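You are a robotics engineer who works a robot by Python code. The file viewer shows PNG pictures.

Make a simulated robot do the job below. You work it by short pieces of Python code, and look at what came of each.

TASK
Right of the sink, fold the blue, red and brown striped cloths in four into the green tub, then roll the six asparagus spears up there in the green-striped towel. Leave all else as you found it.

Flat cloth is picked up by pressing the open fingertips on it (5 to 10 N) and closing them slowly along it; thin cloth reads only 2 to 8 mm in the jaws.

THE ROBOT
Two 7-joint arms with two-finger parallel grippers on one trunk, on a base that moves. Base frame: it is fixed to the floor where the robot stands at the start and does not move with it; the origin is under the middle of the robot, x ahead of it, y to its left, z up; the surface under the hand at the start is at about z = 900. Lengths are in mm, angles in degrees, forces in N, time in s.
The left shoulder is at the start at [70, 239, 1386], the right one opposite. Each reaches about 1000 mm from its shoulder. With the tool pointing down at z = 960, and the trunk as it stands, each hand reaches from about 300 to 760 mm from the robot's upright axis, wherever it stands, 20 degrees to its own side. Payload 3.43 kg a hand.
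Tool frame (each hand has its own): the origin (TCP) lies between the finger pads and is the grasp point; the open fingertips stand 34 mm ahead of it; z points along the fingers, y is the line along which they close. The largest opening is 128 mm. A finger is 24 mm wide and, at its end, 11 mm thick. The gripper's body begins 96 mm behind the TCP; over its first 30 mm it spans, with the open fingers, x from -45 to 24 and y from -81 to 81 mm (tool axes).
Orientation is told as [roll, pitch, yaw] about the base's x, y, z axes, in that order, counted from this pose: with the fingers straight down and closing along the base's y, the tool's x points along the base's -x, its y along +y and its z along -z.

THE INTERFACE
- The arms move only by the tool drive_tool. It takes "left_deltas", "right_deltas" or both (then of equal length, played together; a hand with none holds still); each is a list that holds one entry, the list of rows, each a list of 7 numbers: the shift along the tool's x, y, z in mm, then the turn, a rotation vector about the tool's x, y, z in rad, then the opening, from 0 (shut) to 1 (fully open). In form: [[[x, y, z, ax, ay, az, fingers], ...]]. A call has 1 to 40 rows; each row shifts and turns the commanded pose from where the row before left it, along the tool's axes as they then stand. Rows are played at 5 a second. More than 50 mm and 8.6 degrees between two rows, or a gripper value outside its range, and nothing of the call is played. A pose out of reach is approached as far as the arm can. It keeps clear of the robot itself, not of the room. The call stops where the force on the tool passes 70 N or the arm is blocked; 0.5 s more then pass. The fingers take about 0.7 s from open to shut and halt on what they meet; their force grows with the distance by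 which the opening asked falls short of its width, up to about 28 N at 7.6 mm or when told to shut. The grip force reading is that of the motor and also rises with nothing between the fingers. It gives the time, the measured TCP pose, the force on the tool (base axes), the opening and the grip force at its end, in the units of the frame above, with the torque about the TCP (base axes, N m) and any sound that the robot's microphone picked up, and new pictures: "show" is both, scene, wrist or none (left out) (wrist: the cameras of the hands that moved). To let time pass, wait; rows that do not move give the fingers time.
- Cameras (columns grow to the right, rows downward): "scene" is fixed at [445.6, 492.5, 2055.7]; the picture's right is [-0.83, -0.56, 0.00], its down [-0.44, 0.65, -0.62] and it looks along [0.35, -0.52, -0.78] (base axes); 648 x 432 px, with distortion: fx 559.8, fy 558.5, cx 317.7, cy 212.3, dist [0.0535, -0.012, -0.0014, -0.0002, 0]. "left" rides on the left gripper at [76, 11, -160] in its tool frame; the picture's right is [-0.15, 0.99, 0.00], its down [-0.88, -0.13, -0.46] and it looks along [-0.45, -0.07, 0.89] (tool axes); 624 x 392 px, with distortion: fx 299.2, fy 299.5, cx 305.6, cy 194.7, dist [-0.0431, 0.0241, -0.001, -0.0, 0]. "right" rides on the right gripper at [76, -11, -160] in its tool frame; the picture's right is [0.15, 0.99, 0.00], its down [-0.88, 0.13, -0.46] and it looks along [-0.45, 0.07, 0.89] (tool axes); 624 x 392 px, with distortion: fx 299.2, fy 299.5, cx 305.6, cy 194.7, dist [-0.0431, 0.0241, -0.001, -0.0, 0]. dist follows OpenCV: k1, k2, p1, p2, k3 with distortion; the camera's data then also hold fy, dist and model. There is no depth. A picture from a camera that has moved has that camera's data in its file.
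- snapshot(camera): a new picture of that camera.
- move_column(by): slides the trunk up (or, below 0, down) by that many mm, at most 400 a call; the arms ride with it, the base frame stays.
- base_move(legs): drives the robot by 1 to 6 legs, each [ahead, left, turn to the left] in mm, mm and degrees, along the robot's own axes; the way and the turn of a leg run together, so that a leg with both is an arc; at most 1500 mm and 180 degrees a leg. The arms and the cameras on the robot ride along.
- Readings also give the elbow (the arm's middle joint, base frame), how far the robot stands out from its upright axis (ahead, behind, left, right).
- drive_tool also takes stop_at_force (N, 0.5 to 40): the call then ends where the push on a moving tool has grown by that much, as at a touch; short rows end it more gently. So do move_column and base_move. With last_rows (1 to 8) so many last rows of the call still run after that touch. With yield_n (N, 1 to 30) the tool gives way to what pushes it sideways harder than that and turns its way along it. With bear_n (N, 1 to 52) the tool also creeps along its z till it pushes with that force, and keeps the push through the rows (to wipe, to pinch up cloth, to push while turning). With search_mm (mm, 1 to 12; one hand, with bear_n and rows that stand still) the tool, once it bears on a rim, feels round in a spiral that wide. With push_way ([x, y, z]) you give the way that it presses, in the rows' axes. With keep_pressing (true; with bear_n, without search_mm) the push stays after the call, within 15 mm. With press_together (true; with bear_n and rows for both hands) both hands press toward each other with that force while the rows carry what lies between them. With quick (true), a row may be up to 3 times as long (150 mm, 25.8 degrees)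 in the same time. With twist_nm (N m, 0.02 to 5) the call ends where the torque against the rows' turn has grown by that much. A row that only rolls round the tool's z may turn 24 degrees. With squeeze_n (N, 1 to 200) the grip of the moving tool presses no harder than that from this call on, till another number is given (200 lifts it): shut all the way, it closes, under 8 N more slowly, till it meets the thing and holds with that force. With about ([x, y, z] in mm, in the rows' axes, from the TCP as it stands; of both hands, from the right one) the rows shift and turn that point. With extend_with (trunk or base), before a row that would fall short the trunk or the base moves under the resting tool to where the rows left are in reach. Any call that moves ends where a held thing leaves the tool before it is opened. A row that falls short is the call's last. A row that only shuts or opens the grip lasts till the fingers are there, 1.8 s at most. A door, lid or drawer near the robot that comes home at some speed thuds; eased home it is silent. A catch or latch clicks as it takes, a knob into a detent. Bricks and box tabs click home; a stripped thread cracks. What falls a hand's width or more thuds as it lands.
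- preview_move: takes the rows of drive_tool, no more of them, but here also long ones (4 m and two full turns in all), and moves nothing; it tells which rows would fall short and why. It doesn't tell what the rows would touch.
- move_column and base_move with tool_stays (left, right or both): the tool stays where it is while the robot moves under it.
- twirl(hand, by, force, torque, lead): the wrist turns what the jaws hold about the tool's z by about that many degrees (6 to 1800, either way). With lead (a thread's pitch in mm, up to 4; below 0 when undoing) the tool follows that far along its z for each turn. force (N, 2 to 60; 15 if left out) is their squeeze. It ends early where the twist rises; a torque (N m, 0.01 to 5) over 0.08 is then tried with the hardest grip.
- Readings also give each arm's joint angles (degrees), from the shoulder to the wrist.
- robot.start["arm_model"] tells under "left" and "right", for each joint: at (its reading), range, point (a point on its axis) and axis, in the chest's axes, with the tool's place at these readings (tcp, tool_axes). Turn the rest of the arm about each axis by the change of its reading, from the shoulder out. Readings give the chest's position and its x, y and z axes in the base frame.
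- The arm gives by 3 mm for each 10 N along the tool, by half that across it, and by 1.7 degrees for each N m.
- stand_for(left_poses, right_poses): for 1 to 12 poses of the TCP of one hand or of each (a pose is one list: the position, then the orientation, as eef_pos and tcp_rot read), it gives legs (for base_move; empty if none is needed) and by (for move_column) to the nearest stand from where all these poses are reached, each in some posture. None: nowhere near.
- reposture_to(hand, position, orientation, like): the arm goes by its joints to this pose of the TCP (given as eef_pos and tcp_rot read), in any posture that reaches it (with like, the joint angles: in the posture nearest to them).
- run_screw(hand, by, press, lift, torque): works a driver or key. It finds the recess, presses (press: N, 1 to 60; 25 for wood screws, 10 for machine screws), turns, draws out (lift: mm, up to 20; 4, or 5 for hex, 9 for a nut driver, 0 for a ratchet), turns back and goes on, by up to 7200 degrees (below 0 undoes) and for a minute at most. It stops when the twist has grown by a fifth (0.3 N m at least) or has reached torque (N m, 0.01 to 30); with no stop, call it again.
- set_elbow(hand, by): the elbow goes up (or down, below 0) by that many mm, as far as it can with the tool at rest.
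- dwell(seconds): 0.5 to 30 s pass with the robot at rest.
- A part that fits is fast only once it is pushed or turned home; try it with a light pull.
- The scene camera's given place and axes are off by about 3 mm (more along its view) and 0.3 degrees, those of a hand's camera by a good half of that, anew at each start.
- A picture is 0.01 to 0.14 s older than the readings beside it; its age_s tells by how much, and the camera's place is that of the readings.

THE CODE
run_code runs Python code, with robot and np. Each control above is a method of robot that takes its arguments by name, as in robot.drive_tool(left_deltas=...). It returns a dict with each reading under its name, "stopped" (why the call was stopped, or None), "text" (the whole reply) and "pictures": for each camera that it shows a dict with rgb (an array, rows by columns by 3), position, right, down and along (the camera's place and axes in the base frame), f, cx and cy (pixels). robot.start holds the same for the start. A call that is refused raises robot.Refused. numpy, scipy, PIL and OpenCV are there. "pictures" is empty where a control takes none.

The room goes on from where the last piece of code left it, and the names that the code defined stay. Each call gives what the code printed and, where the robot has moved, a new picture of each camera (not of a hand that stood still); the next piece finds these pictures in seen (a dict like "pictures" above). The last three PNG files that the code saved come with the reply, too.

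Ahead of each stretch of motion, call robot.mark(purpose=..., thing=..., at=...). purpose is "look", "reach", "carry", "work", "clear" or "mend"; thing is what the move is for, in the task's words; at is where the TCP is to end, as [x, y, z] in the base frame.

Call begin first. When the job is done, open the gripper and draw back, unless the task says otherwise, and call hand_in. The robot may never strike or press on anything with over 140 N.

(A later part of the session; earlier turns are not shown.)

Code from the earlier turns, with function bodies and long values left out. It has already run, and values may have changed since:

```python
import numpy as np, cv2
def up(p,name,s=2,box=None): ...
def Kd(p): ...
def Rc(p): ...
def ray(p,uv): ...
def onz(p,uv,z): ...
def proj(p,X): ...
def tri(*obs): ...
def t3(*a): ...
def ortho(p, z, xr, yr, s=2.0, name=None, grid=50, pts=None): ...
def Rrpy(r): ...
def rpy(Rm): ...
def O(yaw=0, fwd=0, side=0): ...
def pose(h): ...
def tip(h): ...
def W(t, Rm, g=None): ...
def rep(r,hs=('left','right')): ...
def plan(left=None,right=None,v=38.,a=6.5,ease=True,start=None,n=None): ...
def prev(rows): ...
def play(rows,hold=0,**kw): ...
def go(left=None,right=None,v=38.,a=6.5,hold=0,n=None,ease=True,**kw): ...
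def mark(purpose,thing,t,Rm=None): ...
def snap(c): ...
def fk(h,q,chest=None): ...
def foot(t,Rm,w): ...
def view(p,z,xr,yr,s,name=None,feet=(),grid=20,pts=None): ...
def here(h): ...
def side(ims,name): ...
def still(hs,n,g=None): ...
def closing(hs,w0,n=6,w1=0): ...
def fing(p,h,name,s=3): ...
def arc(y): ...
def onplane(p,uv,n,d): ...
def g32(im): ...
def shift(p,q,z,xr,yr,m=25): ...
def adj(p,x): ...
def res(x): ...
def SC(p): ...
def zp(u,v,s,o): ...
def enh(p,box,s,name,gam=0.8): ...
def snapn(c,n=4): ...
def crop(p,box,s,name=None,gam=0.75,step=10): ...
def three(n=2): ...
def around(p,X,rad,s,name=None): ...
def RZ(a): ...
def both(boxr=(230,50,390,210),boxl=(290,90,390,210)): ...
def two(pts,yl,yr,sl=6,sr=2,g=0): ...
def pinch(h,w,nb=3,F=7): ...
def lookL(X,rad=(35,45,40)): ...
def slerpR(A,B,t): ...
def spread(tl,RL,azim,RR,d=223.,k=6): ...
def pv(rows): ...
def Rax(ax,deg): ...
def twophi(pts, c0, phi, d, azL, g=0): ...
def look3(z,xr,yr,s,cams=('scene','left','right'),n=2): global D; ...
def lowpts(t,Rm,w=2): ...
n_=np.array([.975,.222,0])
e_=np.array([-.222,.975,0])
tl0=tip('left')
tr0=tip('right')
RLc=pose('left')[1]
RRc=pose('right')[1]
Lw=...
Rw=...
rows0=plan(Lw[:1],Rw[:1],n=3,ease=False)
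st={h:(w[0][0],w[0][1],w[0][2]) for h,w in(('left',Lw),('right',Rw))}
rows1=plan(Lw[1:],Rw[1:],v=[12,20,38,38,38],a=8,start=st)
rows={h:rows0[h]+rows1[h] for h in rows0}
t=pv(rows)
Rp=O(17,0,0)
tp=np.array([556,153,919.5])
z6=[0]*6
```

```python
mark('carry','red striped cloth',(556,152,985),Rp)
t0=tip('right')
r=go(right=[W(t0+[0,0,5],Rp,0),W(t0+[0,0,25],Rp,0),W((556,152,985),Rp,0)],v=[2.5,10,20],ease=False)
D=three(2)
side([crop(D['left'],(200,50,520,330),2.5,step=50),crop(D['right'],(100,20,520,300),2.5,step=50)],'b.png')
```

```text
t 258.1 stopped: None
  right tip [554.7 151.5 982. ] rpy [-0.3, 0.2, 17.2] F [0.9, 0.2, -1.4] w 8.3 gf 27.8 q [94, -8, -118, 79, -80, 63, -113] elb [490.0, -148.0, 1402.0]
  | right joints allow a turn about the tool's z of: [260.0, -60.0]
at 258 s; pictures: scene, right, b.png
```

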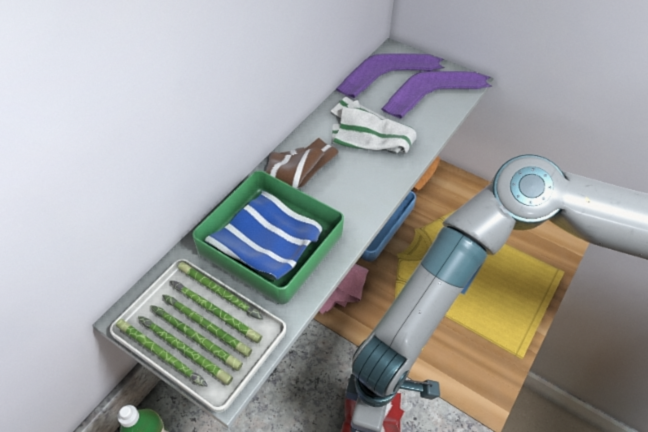

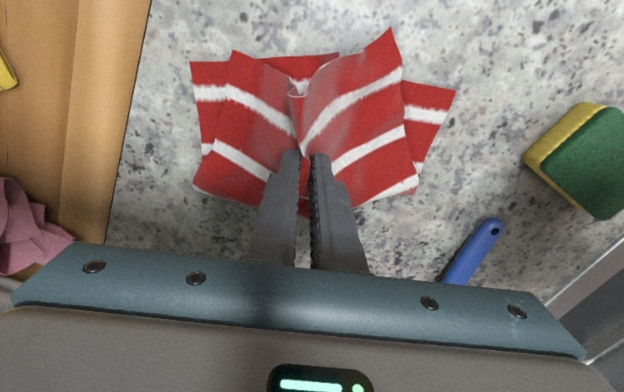

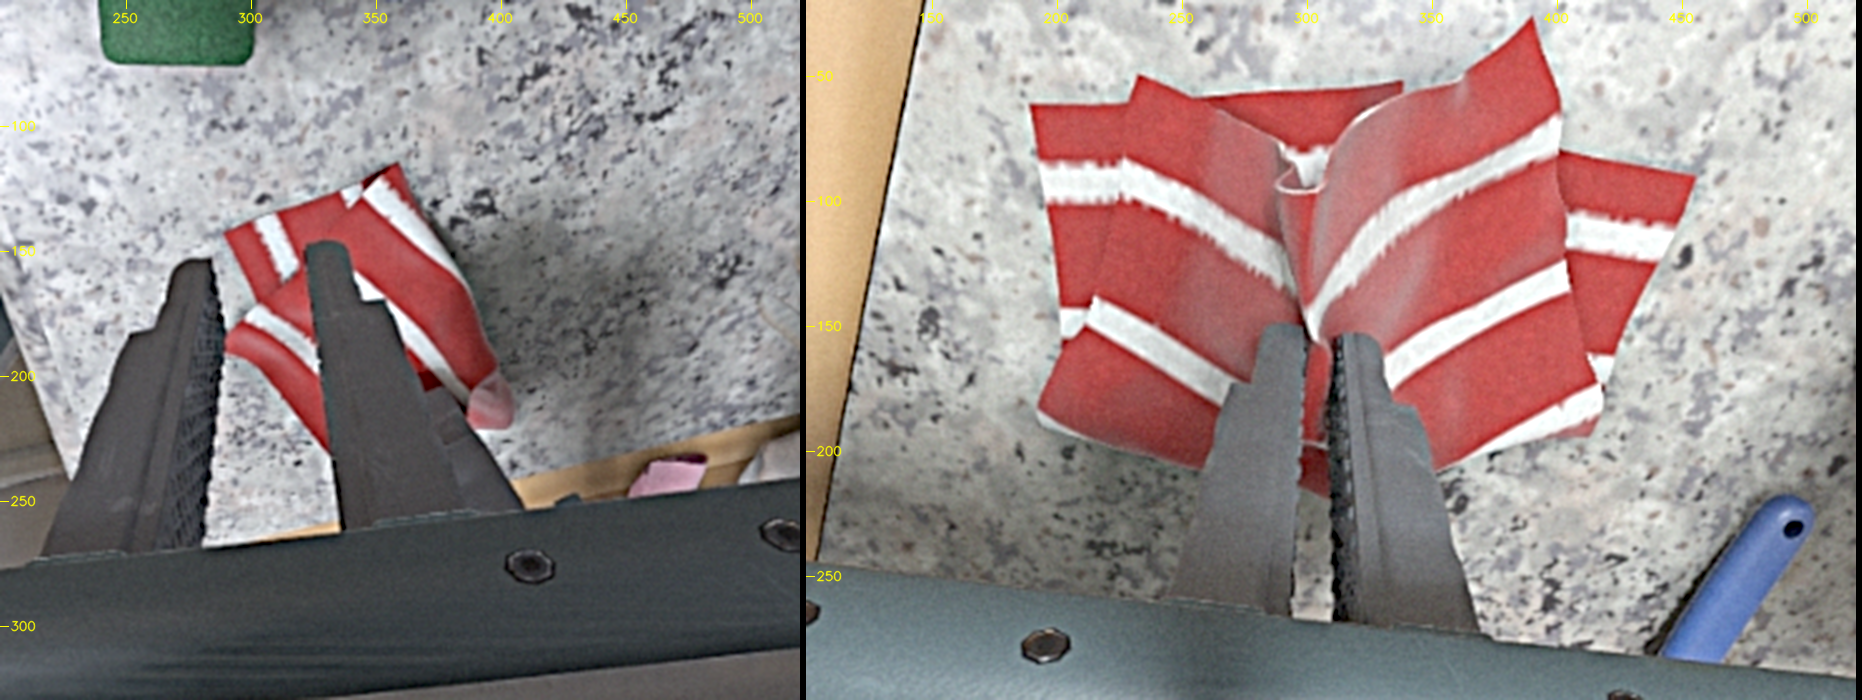

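```python
D=three(4)
side([view(D[c],916,(420,700),(0,320),2.8) for c in('left','right')],'a.png')
side([crop(D['scene'],(310,350,440,432),7,step=20),crop(D['right'],(170,10,470,240),3.2,step=50)],'b.png')
```

```text
at 258 s; pictures: a.png, b.png
```

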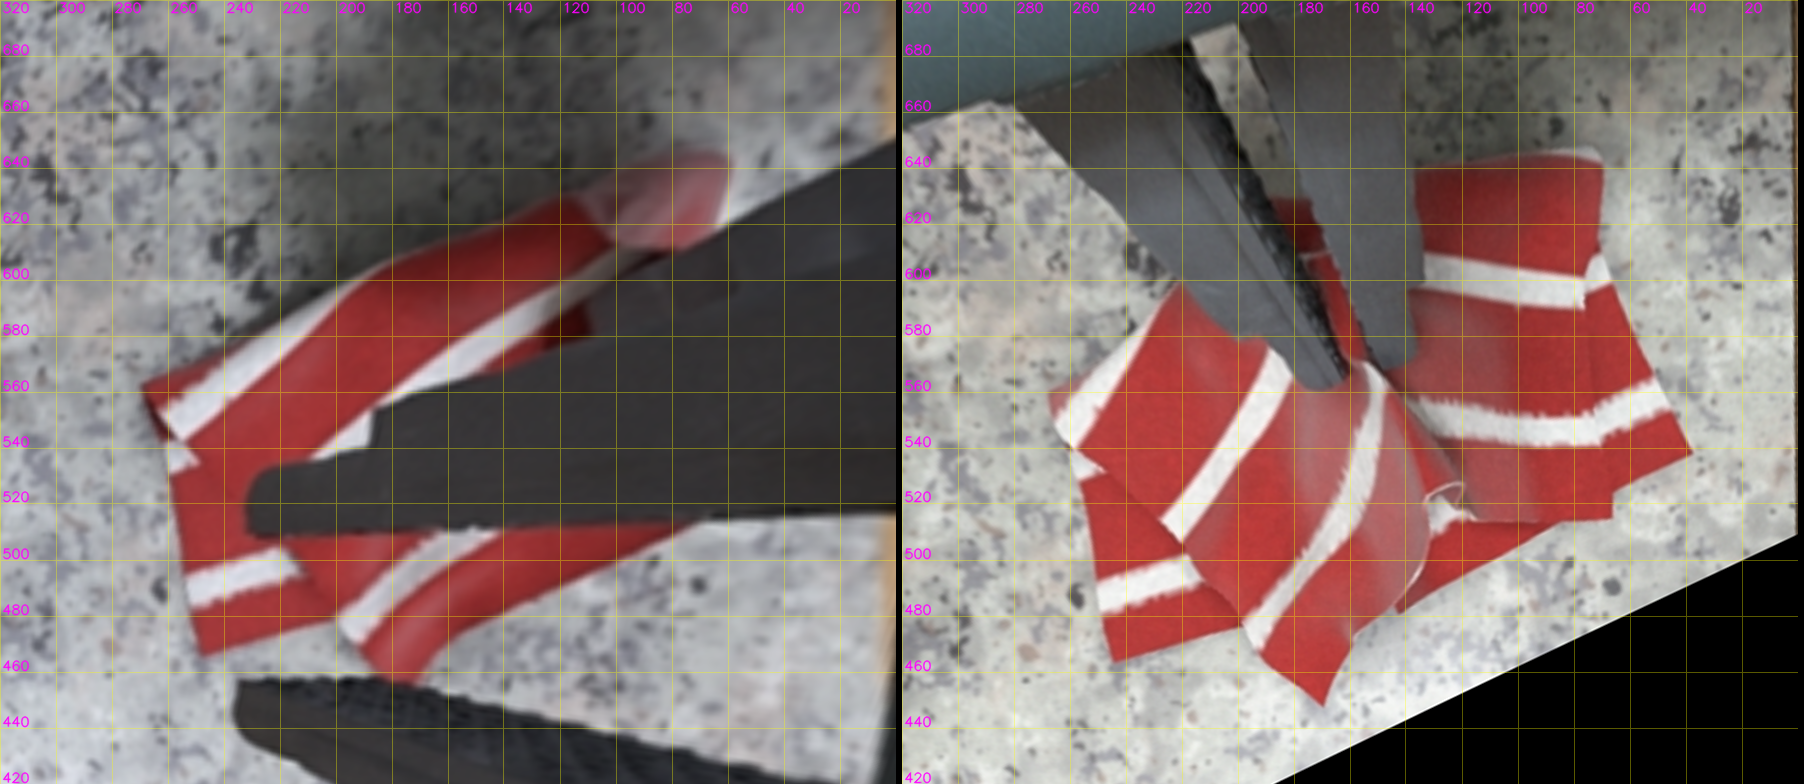

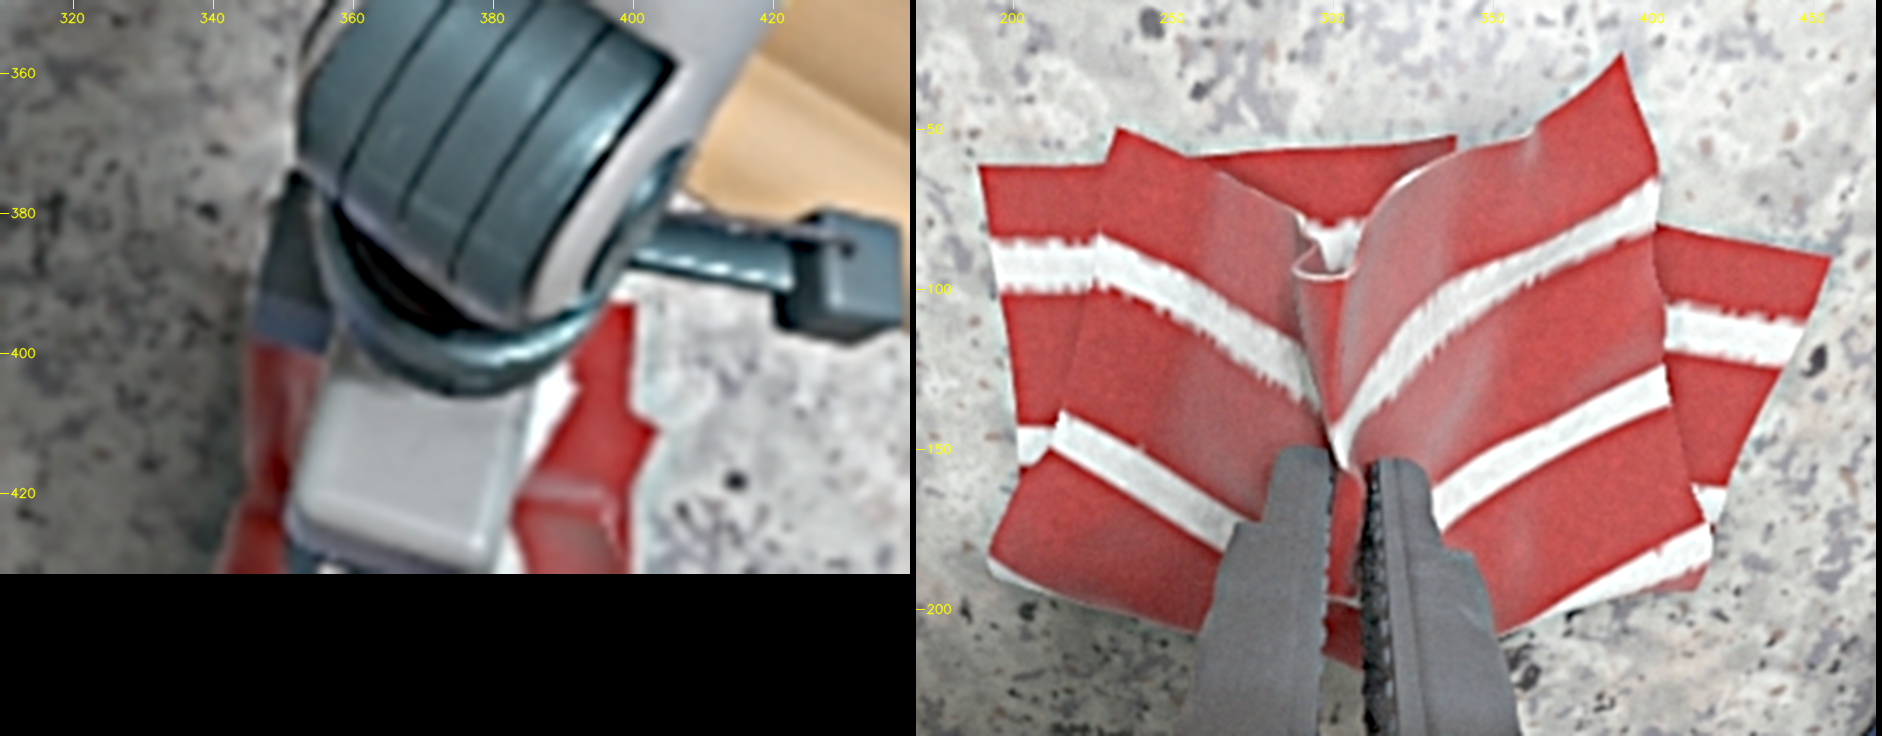

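```python
mark('mend','red striped cloth',(557,154,921),Rp)
r=go(right=[W((559,154,950),Rp,0),W((557,154,923),Rp,0)],v=[14,10])
r=play({'right':[z6+[g/128] for g in(22,34,44)]})
look3(917,(420,720),(-30,330),1.7)
```

```text
t 260.0 stopped: None
  right tip [558.1 154.3 923.7] rpy [0.4, -0.3, 17.1] F [0.3, -0.2, 0.9] w 8.3 gf 28.4 q [88, -10, -120, 75, -84, 60, -114] elb [487.0, -140.0, 1359.0]
  | right joints allow a turn about the tool's z of: [300.0, -50.0]
t 266.0 stopped: None
  right tip [557.6 154.7 923.2] rpy [0.3, -0.1, 17.1] F [0.2, 0.0, 0.2] w 44.5 gf 0.0 q [88, -10, -120, 75, -84, 60, -114] elb [487.0, -139.0, 1358.0]
  | left_mean force: [0.59, 0.25, -0.55]
  | right_mean force: [0.44, 0.06, 0.32]
  | right joints allow a turn about the tool's z of: [300.0, -50.0]
at 266 s; pictures: scene, right, a.png, b.png
```

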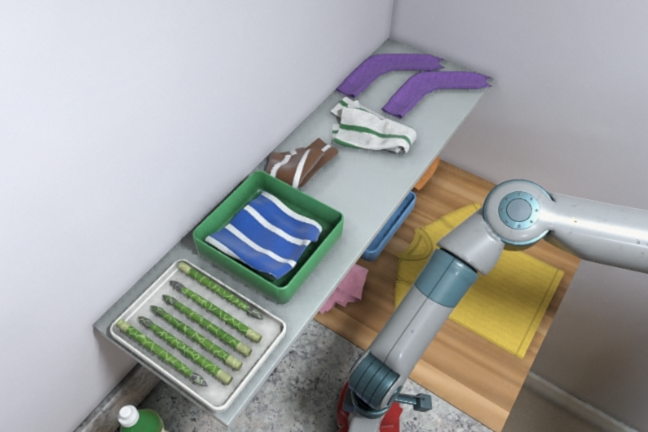

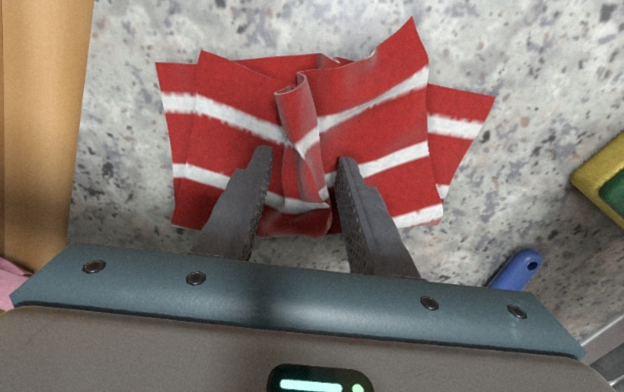

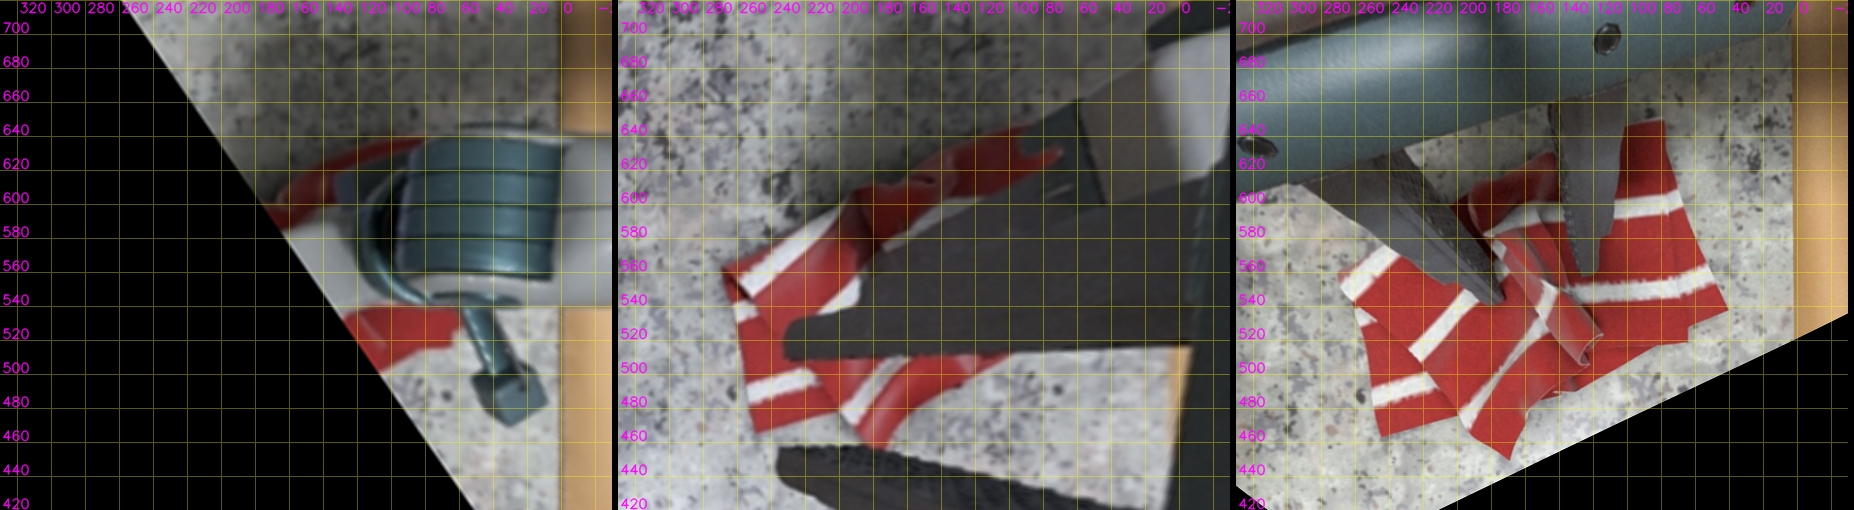

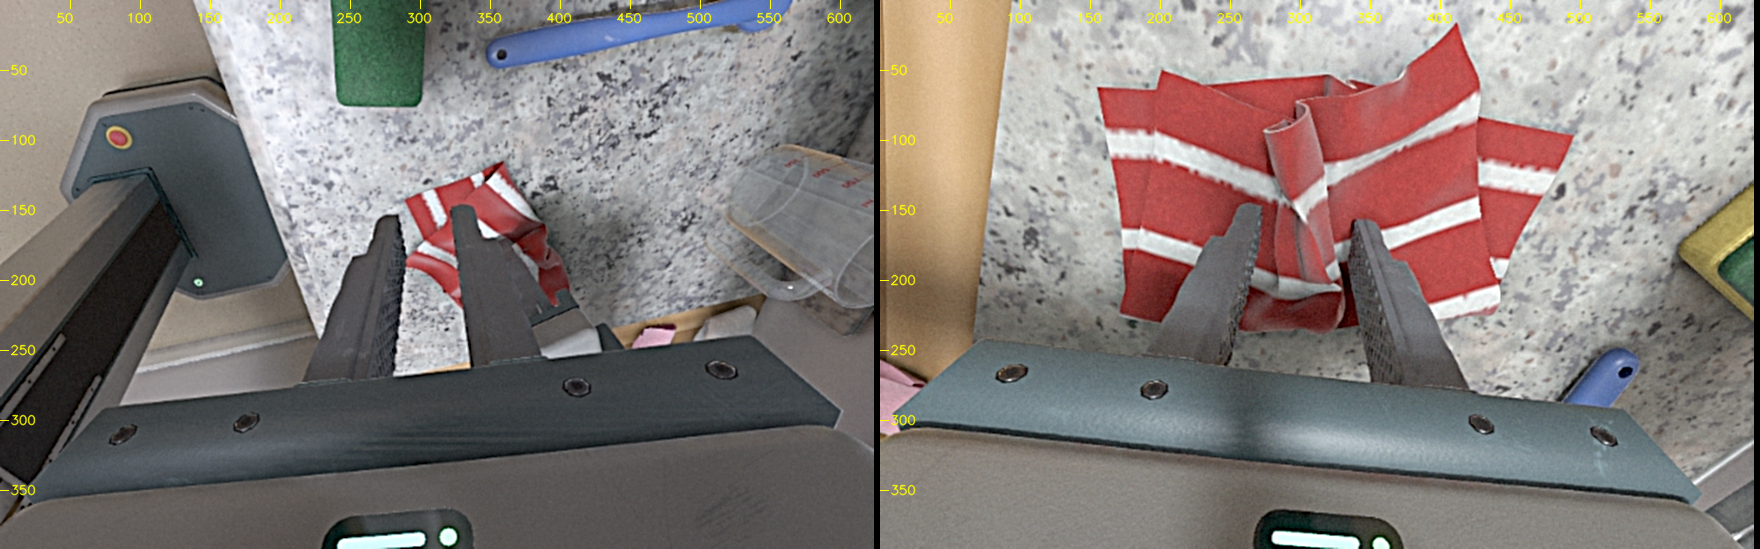

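```python
r=go(right=[W((546,151,920),Rp,46)],v=10,ease=False)
dn=[0,0,0.01,0,0,0]
r=play({'right':[z6+[46/128]]*2+[dn+[g/128] for g in(56,66,76,86,96,106,116,128,128)]},bear_n=4)
look3(917,(420,720),(-30,330),1.7)
```

```text
t 266.9 stopped: None
  right tip [546.1 150.9 919.7] rpy [-0.2, -0.2, 16.6] F [0.7, -0.1, -0.1] w 44.5 gf 0.1 q [89, -10, -122, 77, -84, 59, -111] elb [487.0, -138.0, 1363.0]
  | right joints allow a turn about the tool's z of: [290.0, -60.0]
t 284.8 stopped: None
  right tip [546.3 150.7 916.4] rpy [0.0, -0.2, 16.8] F [0.9, -0.1, 3.5] w 127.4 gf 0.0 q [88, -10, -122, 77, -84, 59, -111] elb [487.0, -139.0, 1359.0]
  | left_mean force: [0.77, 0.11, -0.46]
  | right_mean force: [0.3, -0.43, 3.4]
  | right joints allow a turn about the tool's z of: [290.0, -60.0]
at 285 s; pictures: scene, right, a.png, b.png
```

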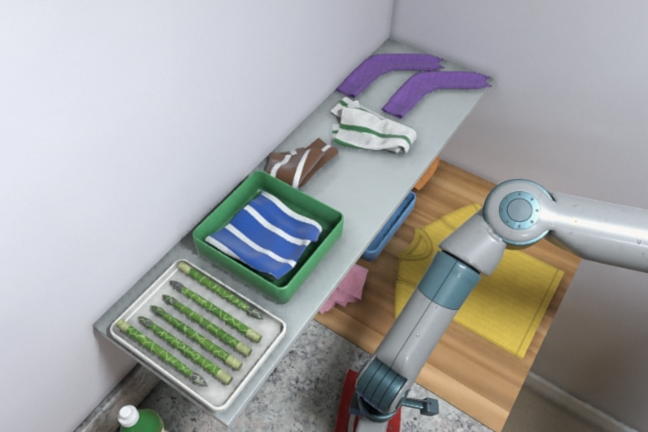

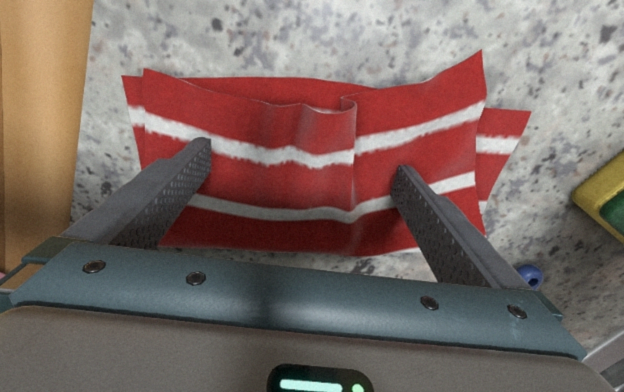

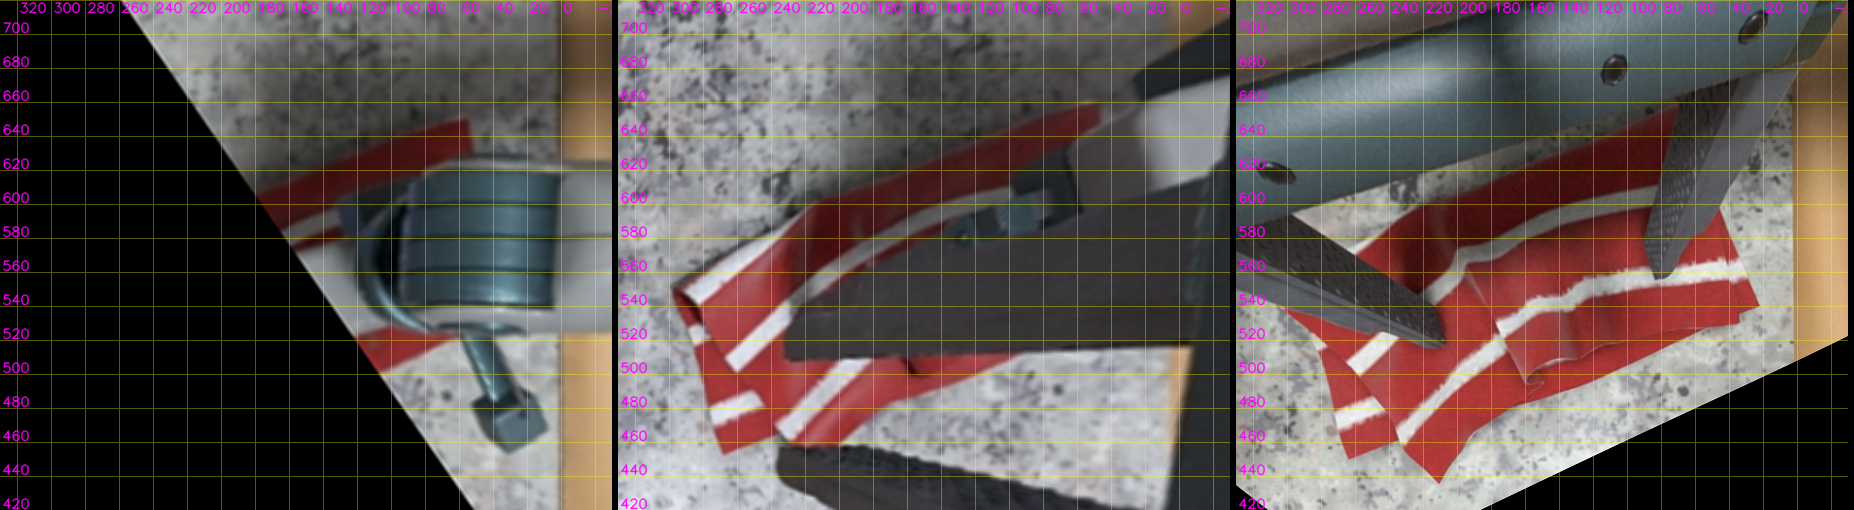

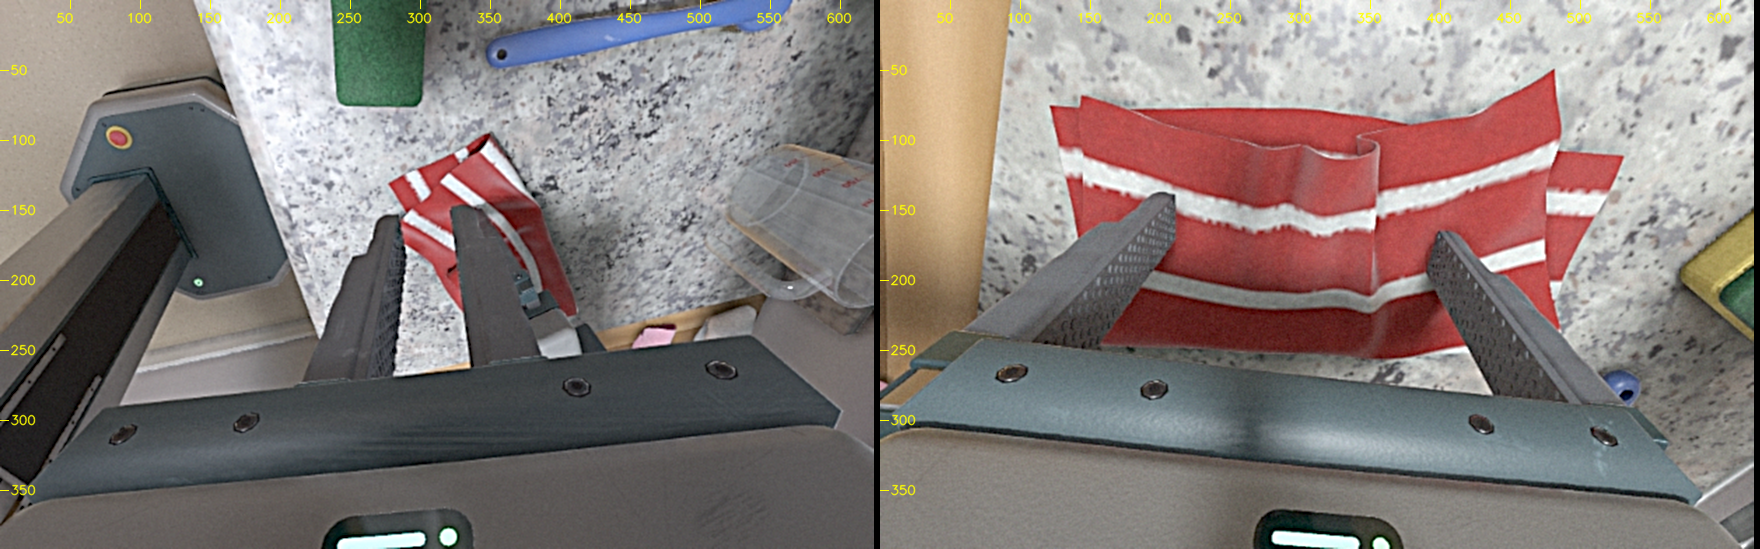

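```python
Rpin=O(20,0,8);RLp=O(20,0,0)
Rw=[W((546,151,950),Rp,128),W((562,100,965),O(19,0,5),40),W((571,68,945),Rpin,0),W((572,65,924),Rpin,0)]
Lw=[W((460,305,1085),O(-70,8,-8),24),W((456,255,1030),O(-20,3,-3),22),W((455,220,985),O(12,0,0),20),W((455,210,965),RLp,20)]
rows=plan(Lw,Rw,a=8);t=pv(rows);print(t)
if 'every row' in t:
    mark('mend','red striped cloth',Lw[-1][0],RLp)
    r=play(rows)
    look3(917,(400,700),(0,330),1.8)
```

```text
n=16 every row is in reach
t 288.6 stopped: None
  left tip [455.2 210.1 964.8] rpy [0.1, 0.0, 19.7] F [0.3, -0.1, 0.2] w 20.8 gf 0.0 q [79, 46, -104, 126, 70, -77, 103] elb [381.0, 528.0, 1324.0]
  right tip [572.   64.4 922.5] rpy [7.2, -2.6, 19.9] F [0.5, -0.4, 0.0] w 0.0 gf 20.0 q [90, 6, -122, 88, -89, 51, -118] elb [499.0, -253.0, 1369.0]
  | left joints allow a turn about the tool's z of: [280.0, -70.0]
  | right joints allow a turn about the tool's z of: [300.0, -50.0]
at 289 s; pictures: scene, right, left, a.png, b.png
```

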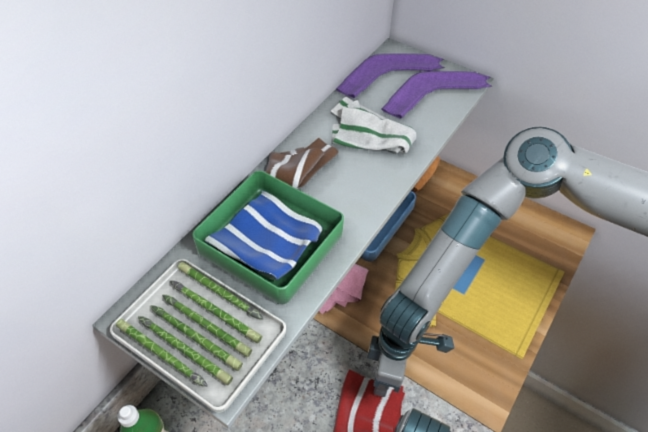

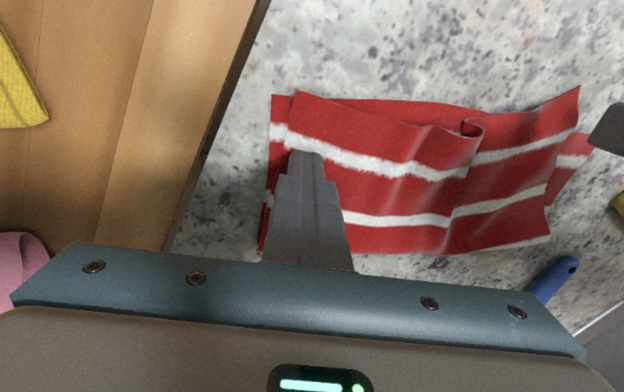

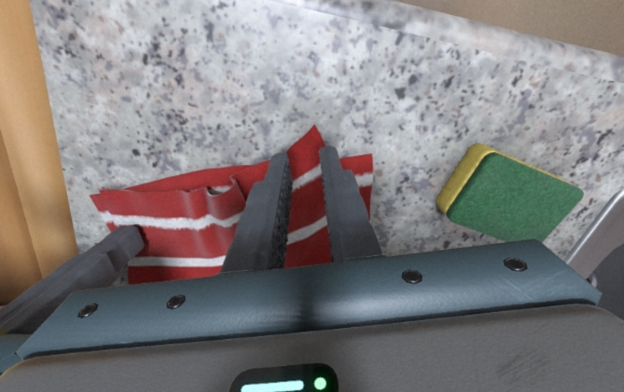

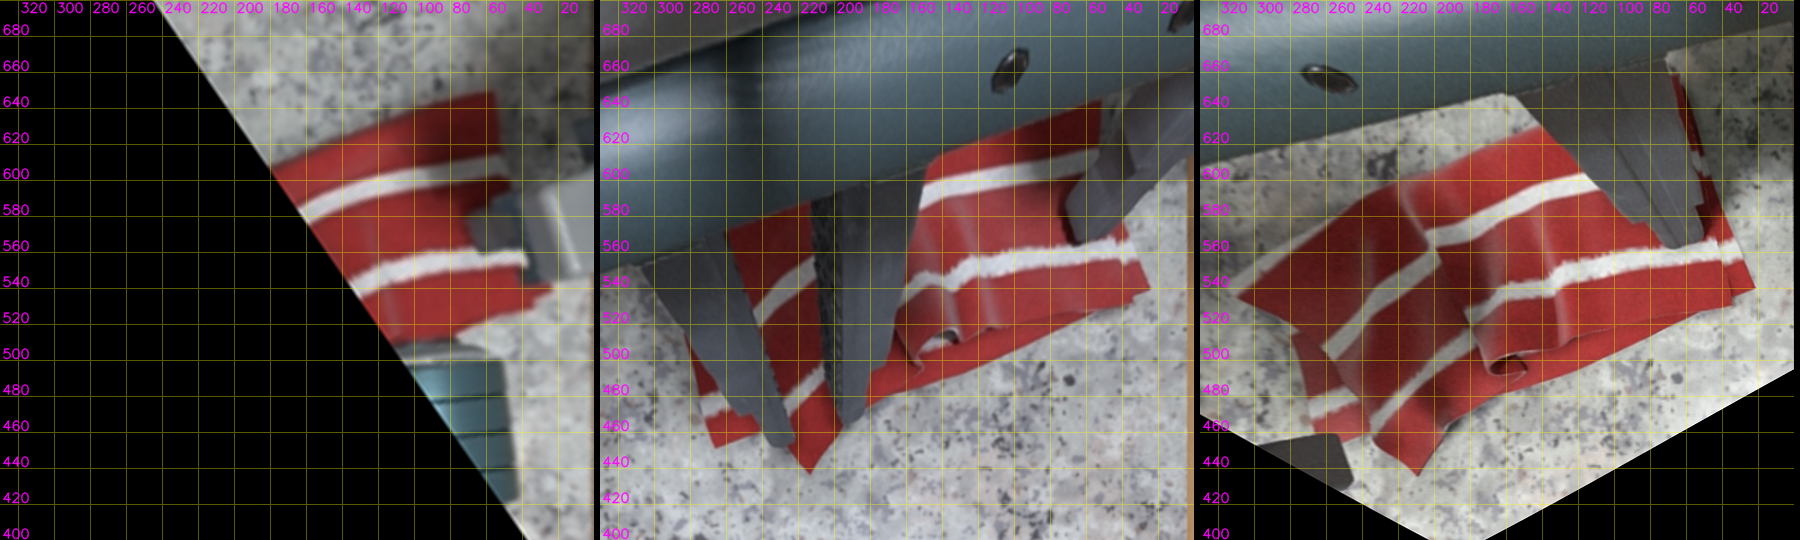

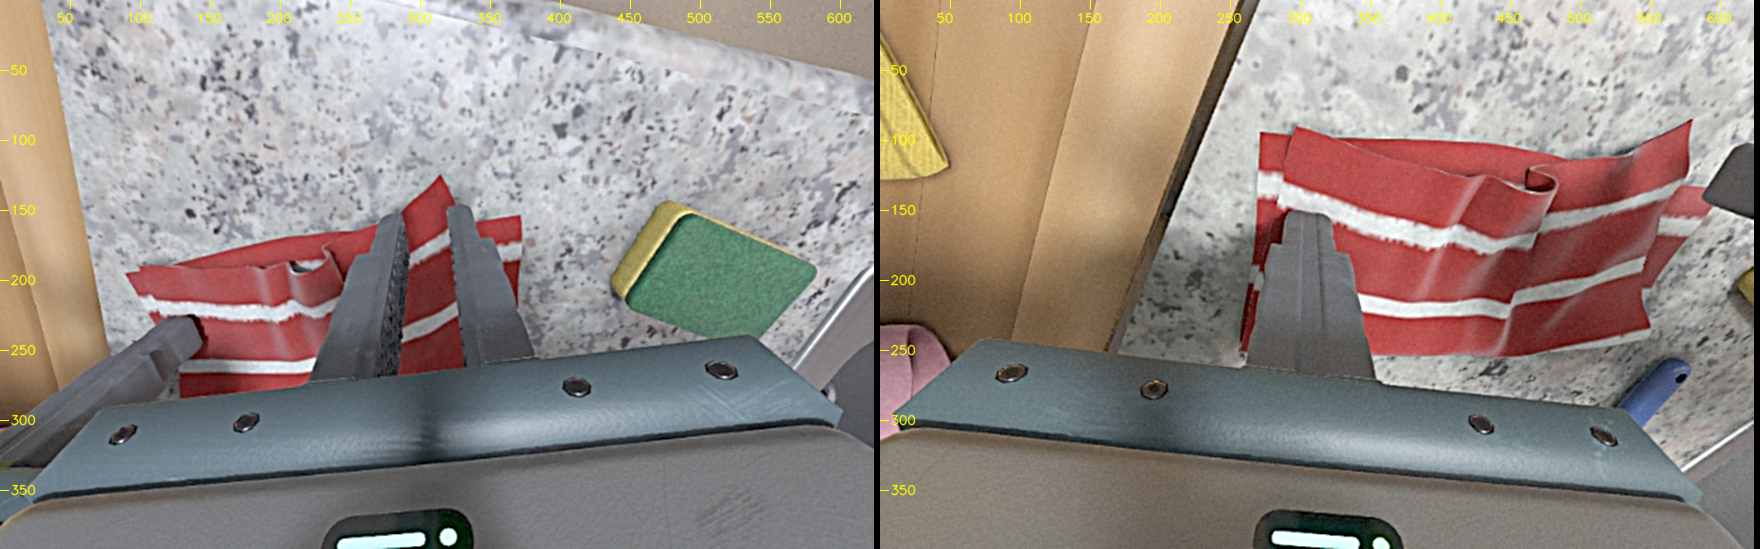

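```python
RLp=O(22,0,0)
mark('mend','red striped cloth',(456,214,917),RLp)
r=go([W((456,214,935),RLp,20),W((456,214,919),RLp,20)],[W((572,65,920),Rpin,0),W((572,65,918.5),Rpin,0)],v=[20,12])
r=play(still(['right'],3),bear_n=5,keep_pressing=True)
r=pinch('left',20)
look3(917,(400,700),(0,330),1.8)
```

```text
t 290.3 stopped: None
  left tip [454.8 214.4 919.3] rpy [0.1, -0.1, 22.2] F [0.8, -0.1, 0.3] w 19.8 gf 0.1 q [74, 46, -106, 123, 65, -74, 104] elb [376.0, 526.0, 1296.0]
  right tip [572.2  65.7 919. ] rpy [7.7, -2.9, 19.9] F [0.2, -0.5, 0.4] w 0.0 gf 20.5 q [89, 6, -122, 88, -89, 50, -118] elb [499.0, -255.0, 1366.0]
  | left joints allow a turn about the tool's z of: [290.0, -70.0]
  | right joints allow a turn about the tool's z of: [300.0, -50.0]
t 291.1 stopped: None
  right tip [572.1  65.6 918.1] rpy [7.7, -2.9, 19.9] F [0.3, -1.2, 5.5] w 0.0 gf 20.0 q [89, 6, -122, 88, -89, 50, -118] elb [499.0, -254.0, 1365.0]
  | left_mean force: [0.5, -0.02, 0.23]
  | right_mean force: [0.27, -0.81, 3.49]
  | right joints allow a turn about the tool's z of: [290.0, -50.0]
t 297.1 stopped: None
  left tip [455.8 213.5 916.8] rpy [-0.3, -0.4, 22.1] F [1.7, -0.8, 7.2] w 0.5 gf 1.4 q [74, 46, -106, 123, 64, -74, 104] elb [375.0, 526.0, 1293.0]
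  | left_mean force: [1.44, -0.58, 6.81]
  | right_mean force: [-0.14, -1.19, 4.97]
  | left joints allow a turn about the tool's z of: [290.0, -70.0]
at 297 s; pictures: scene, right, left, a.png, b.png
```

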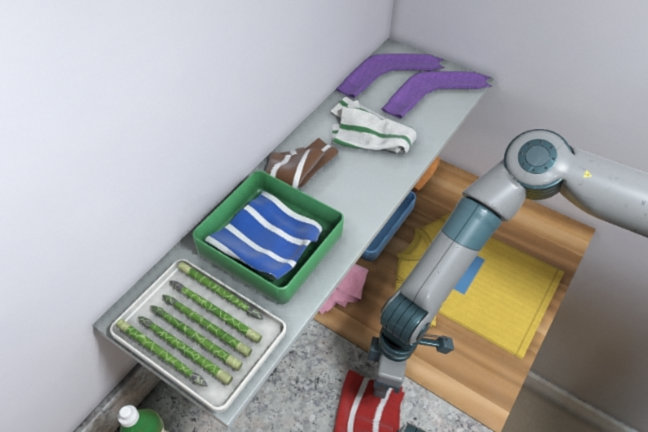

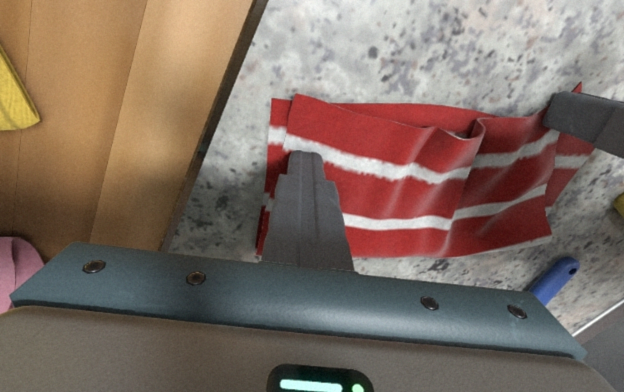

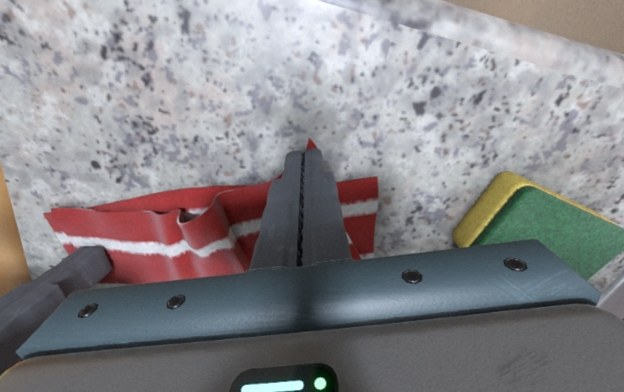

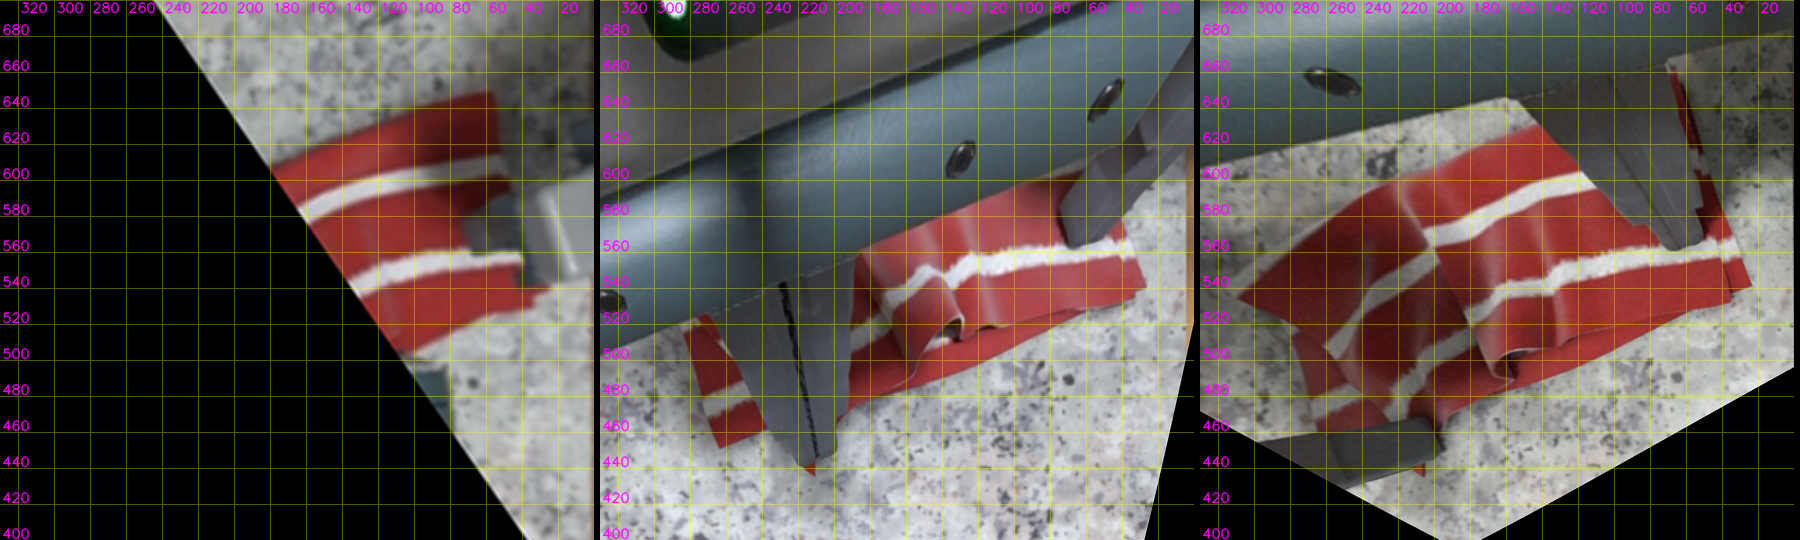

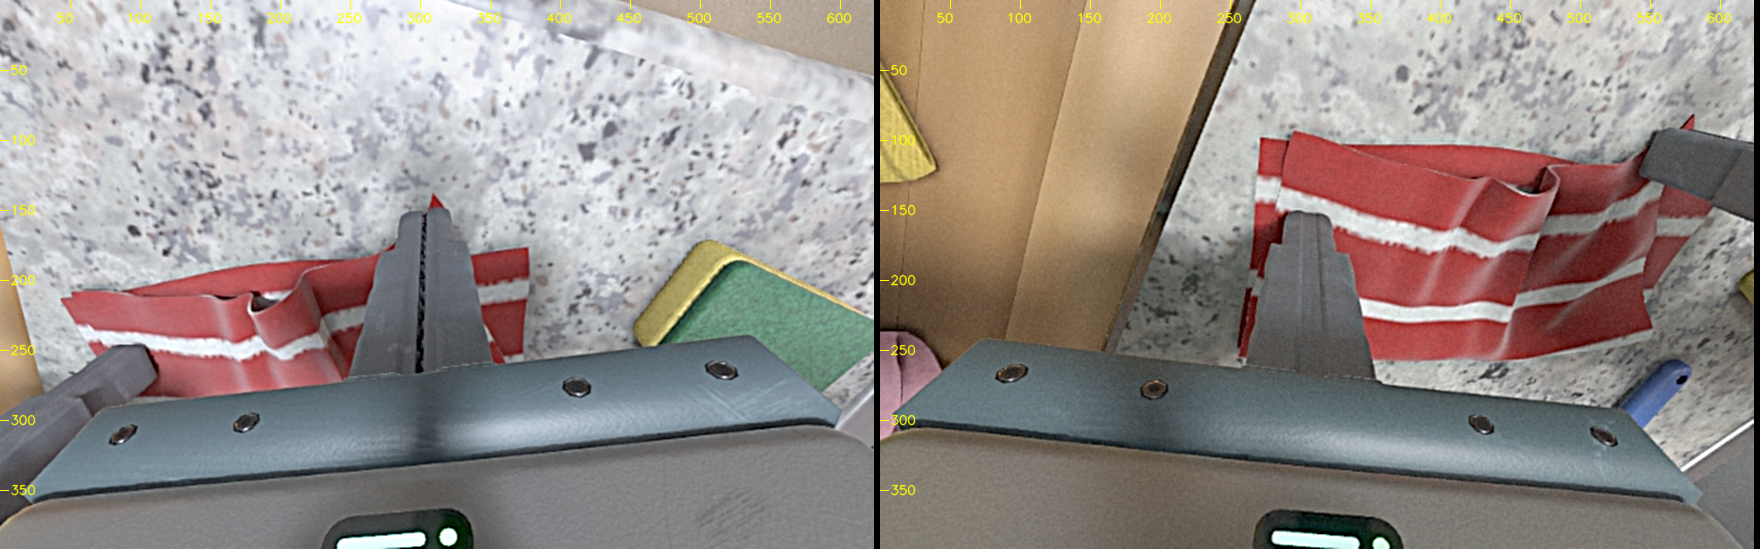

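```python
q=robot.snapshot(camera='left');print(q.keys());print(q['text'][:600])
D=three(4)
side([crop(D['right'],(480,60,624,220),6,step=20),crop(D['left'],(240,110,400,280),5.5,step=20)],'b.png')
```

```text
dict_keys(['stopped', 'text', 'taken', 'pictures'])
taken
at 297 s; pictures: b.png
```

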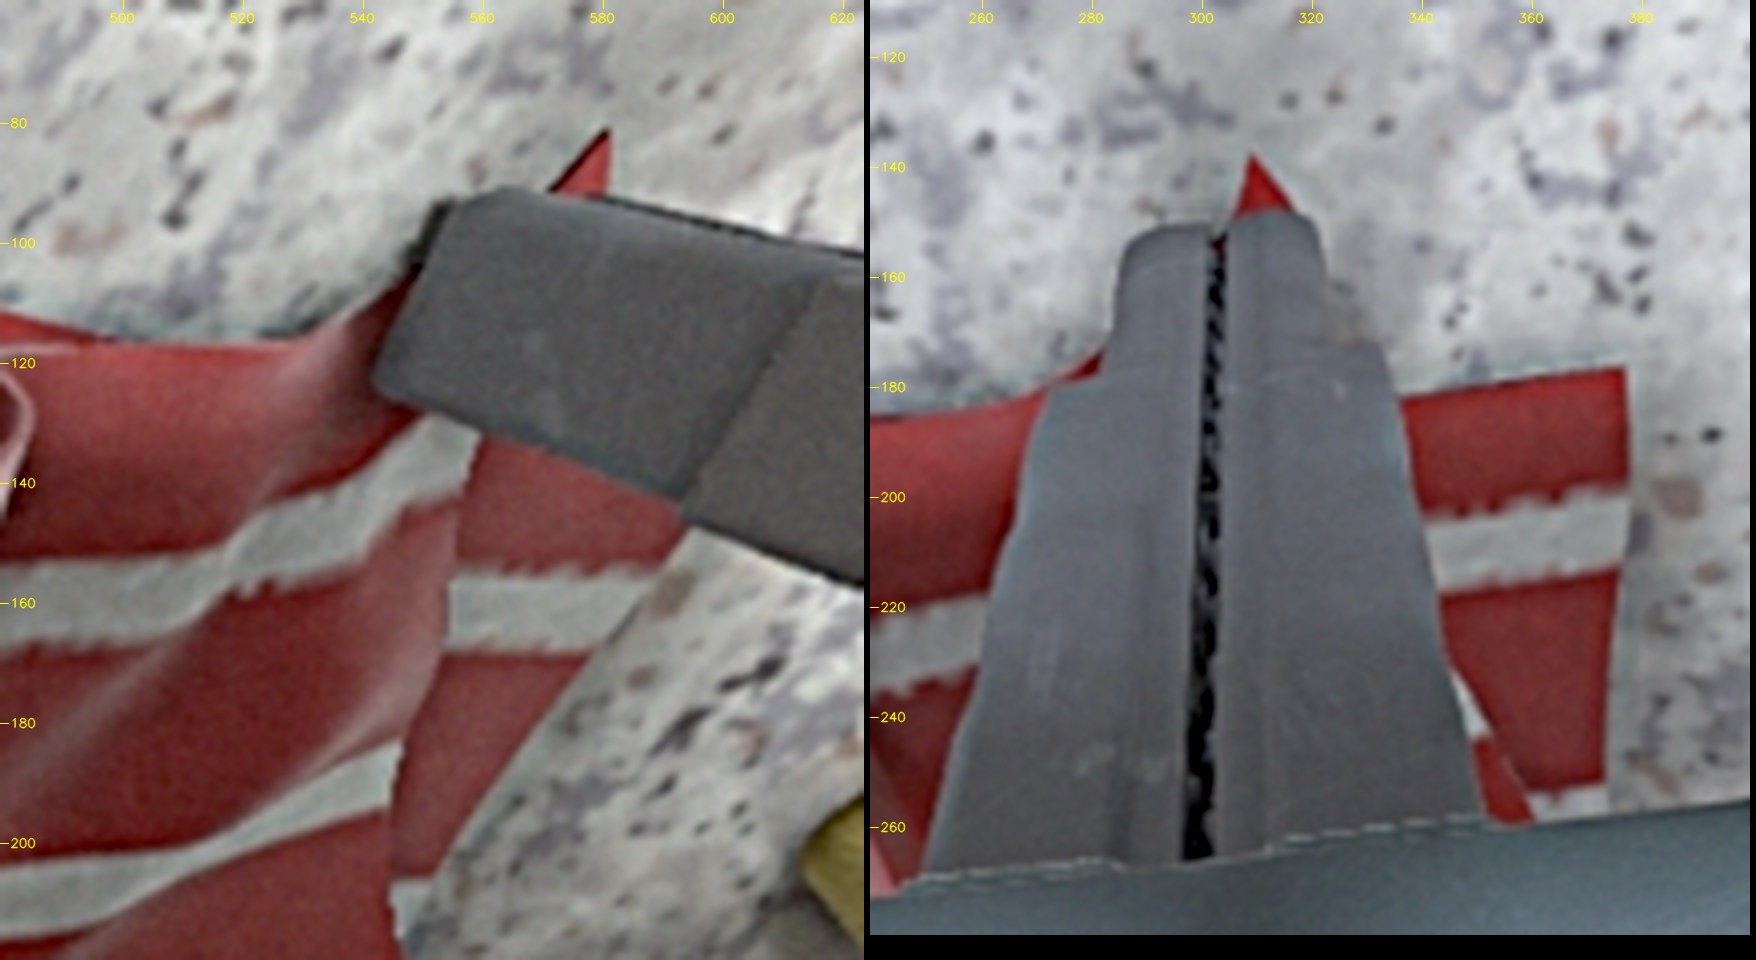

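```python
t0=tip('left')
r=go([W(t0+[0,0,5],RLp,0),W((468,222,945),RLp,0)],v=[4,14])
D=three(2)
side([crop(D['right'],(400,20,624,260),4,step=20),crop(D['left'],(160,90,400,300),4,step=20)],'b.png')
```

```text
t 298.7 stopped: None
  left tip [467.6 222.6 942.7] rpy [0.2, 0.5, 22.1] F [0.3, -0.2, -0.5] w 0.0 gf 0.2 q [77, 47, -104, 122, 70, -76, 101] elb [374.0, 533.0, 1310.0]
  | left joints allow a turn about the tool's z of: [280.0, -70.0]
at 299 s; pictures: scene, left, b.png
```

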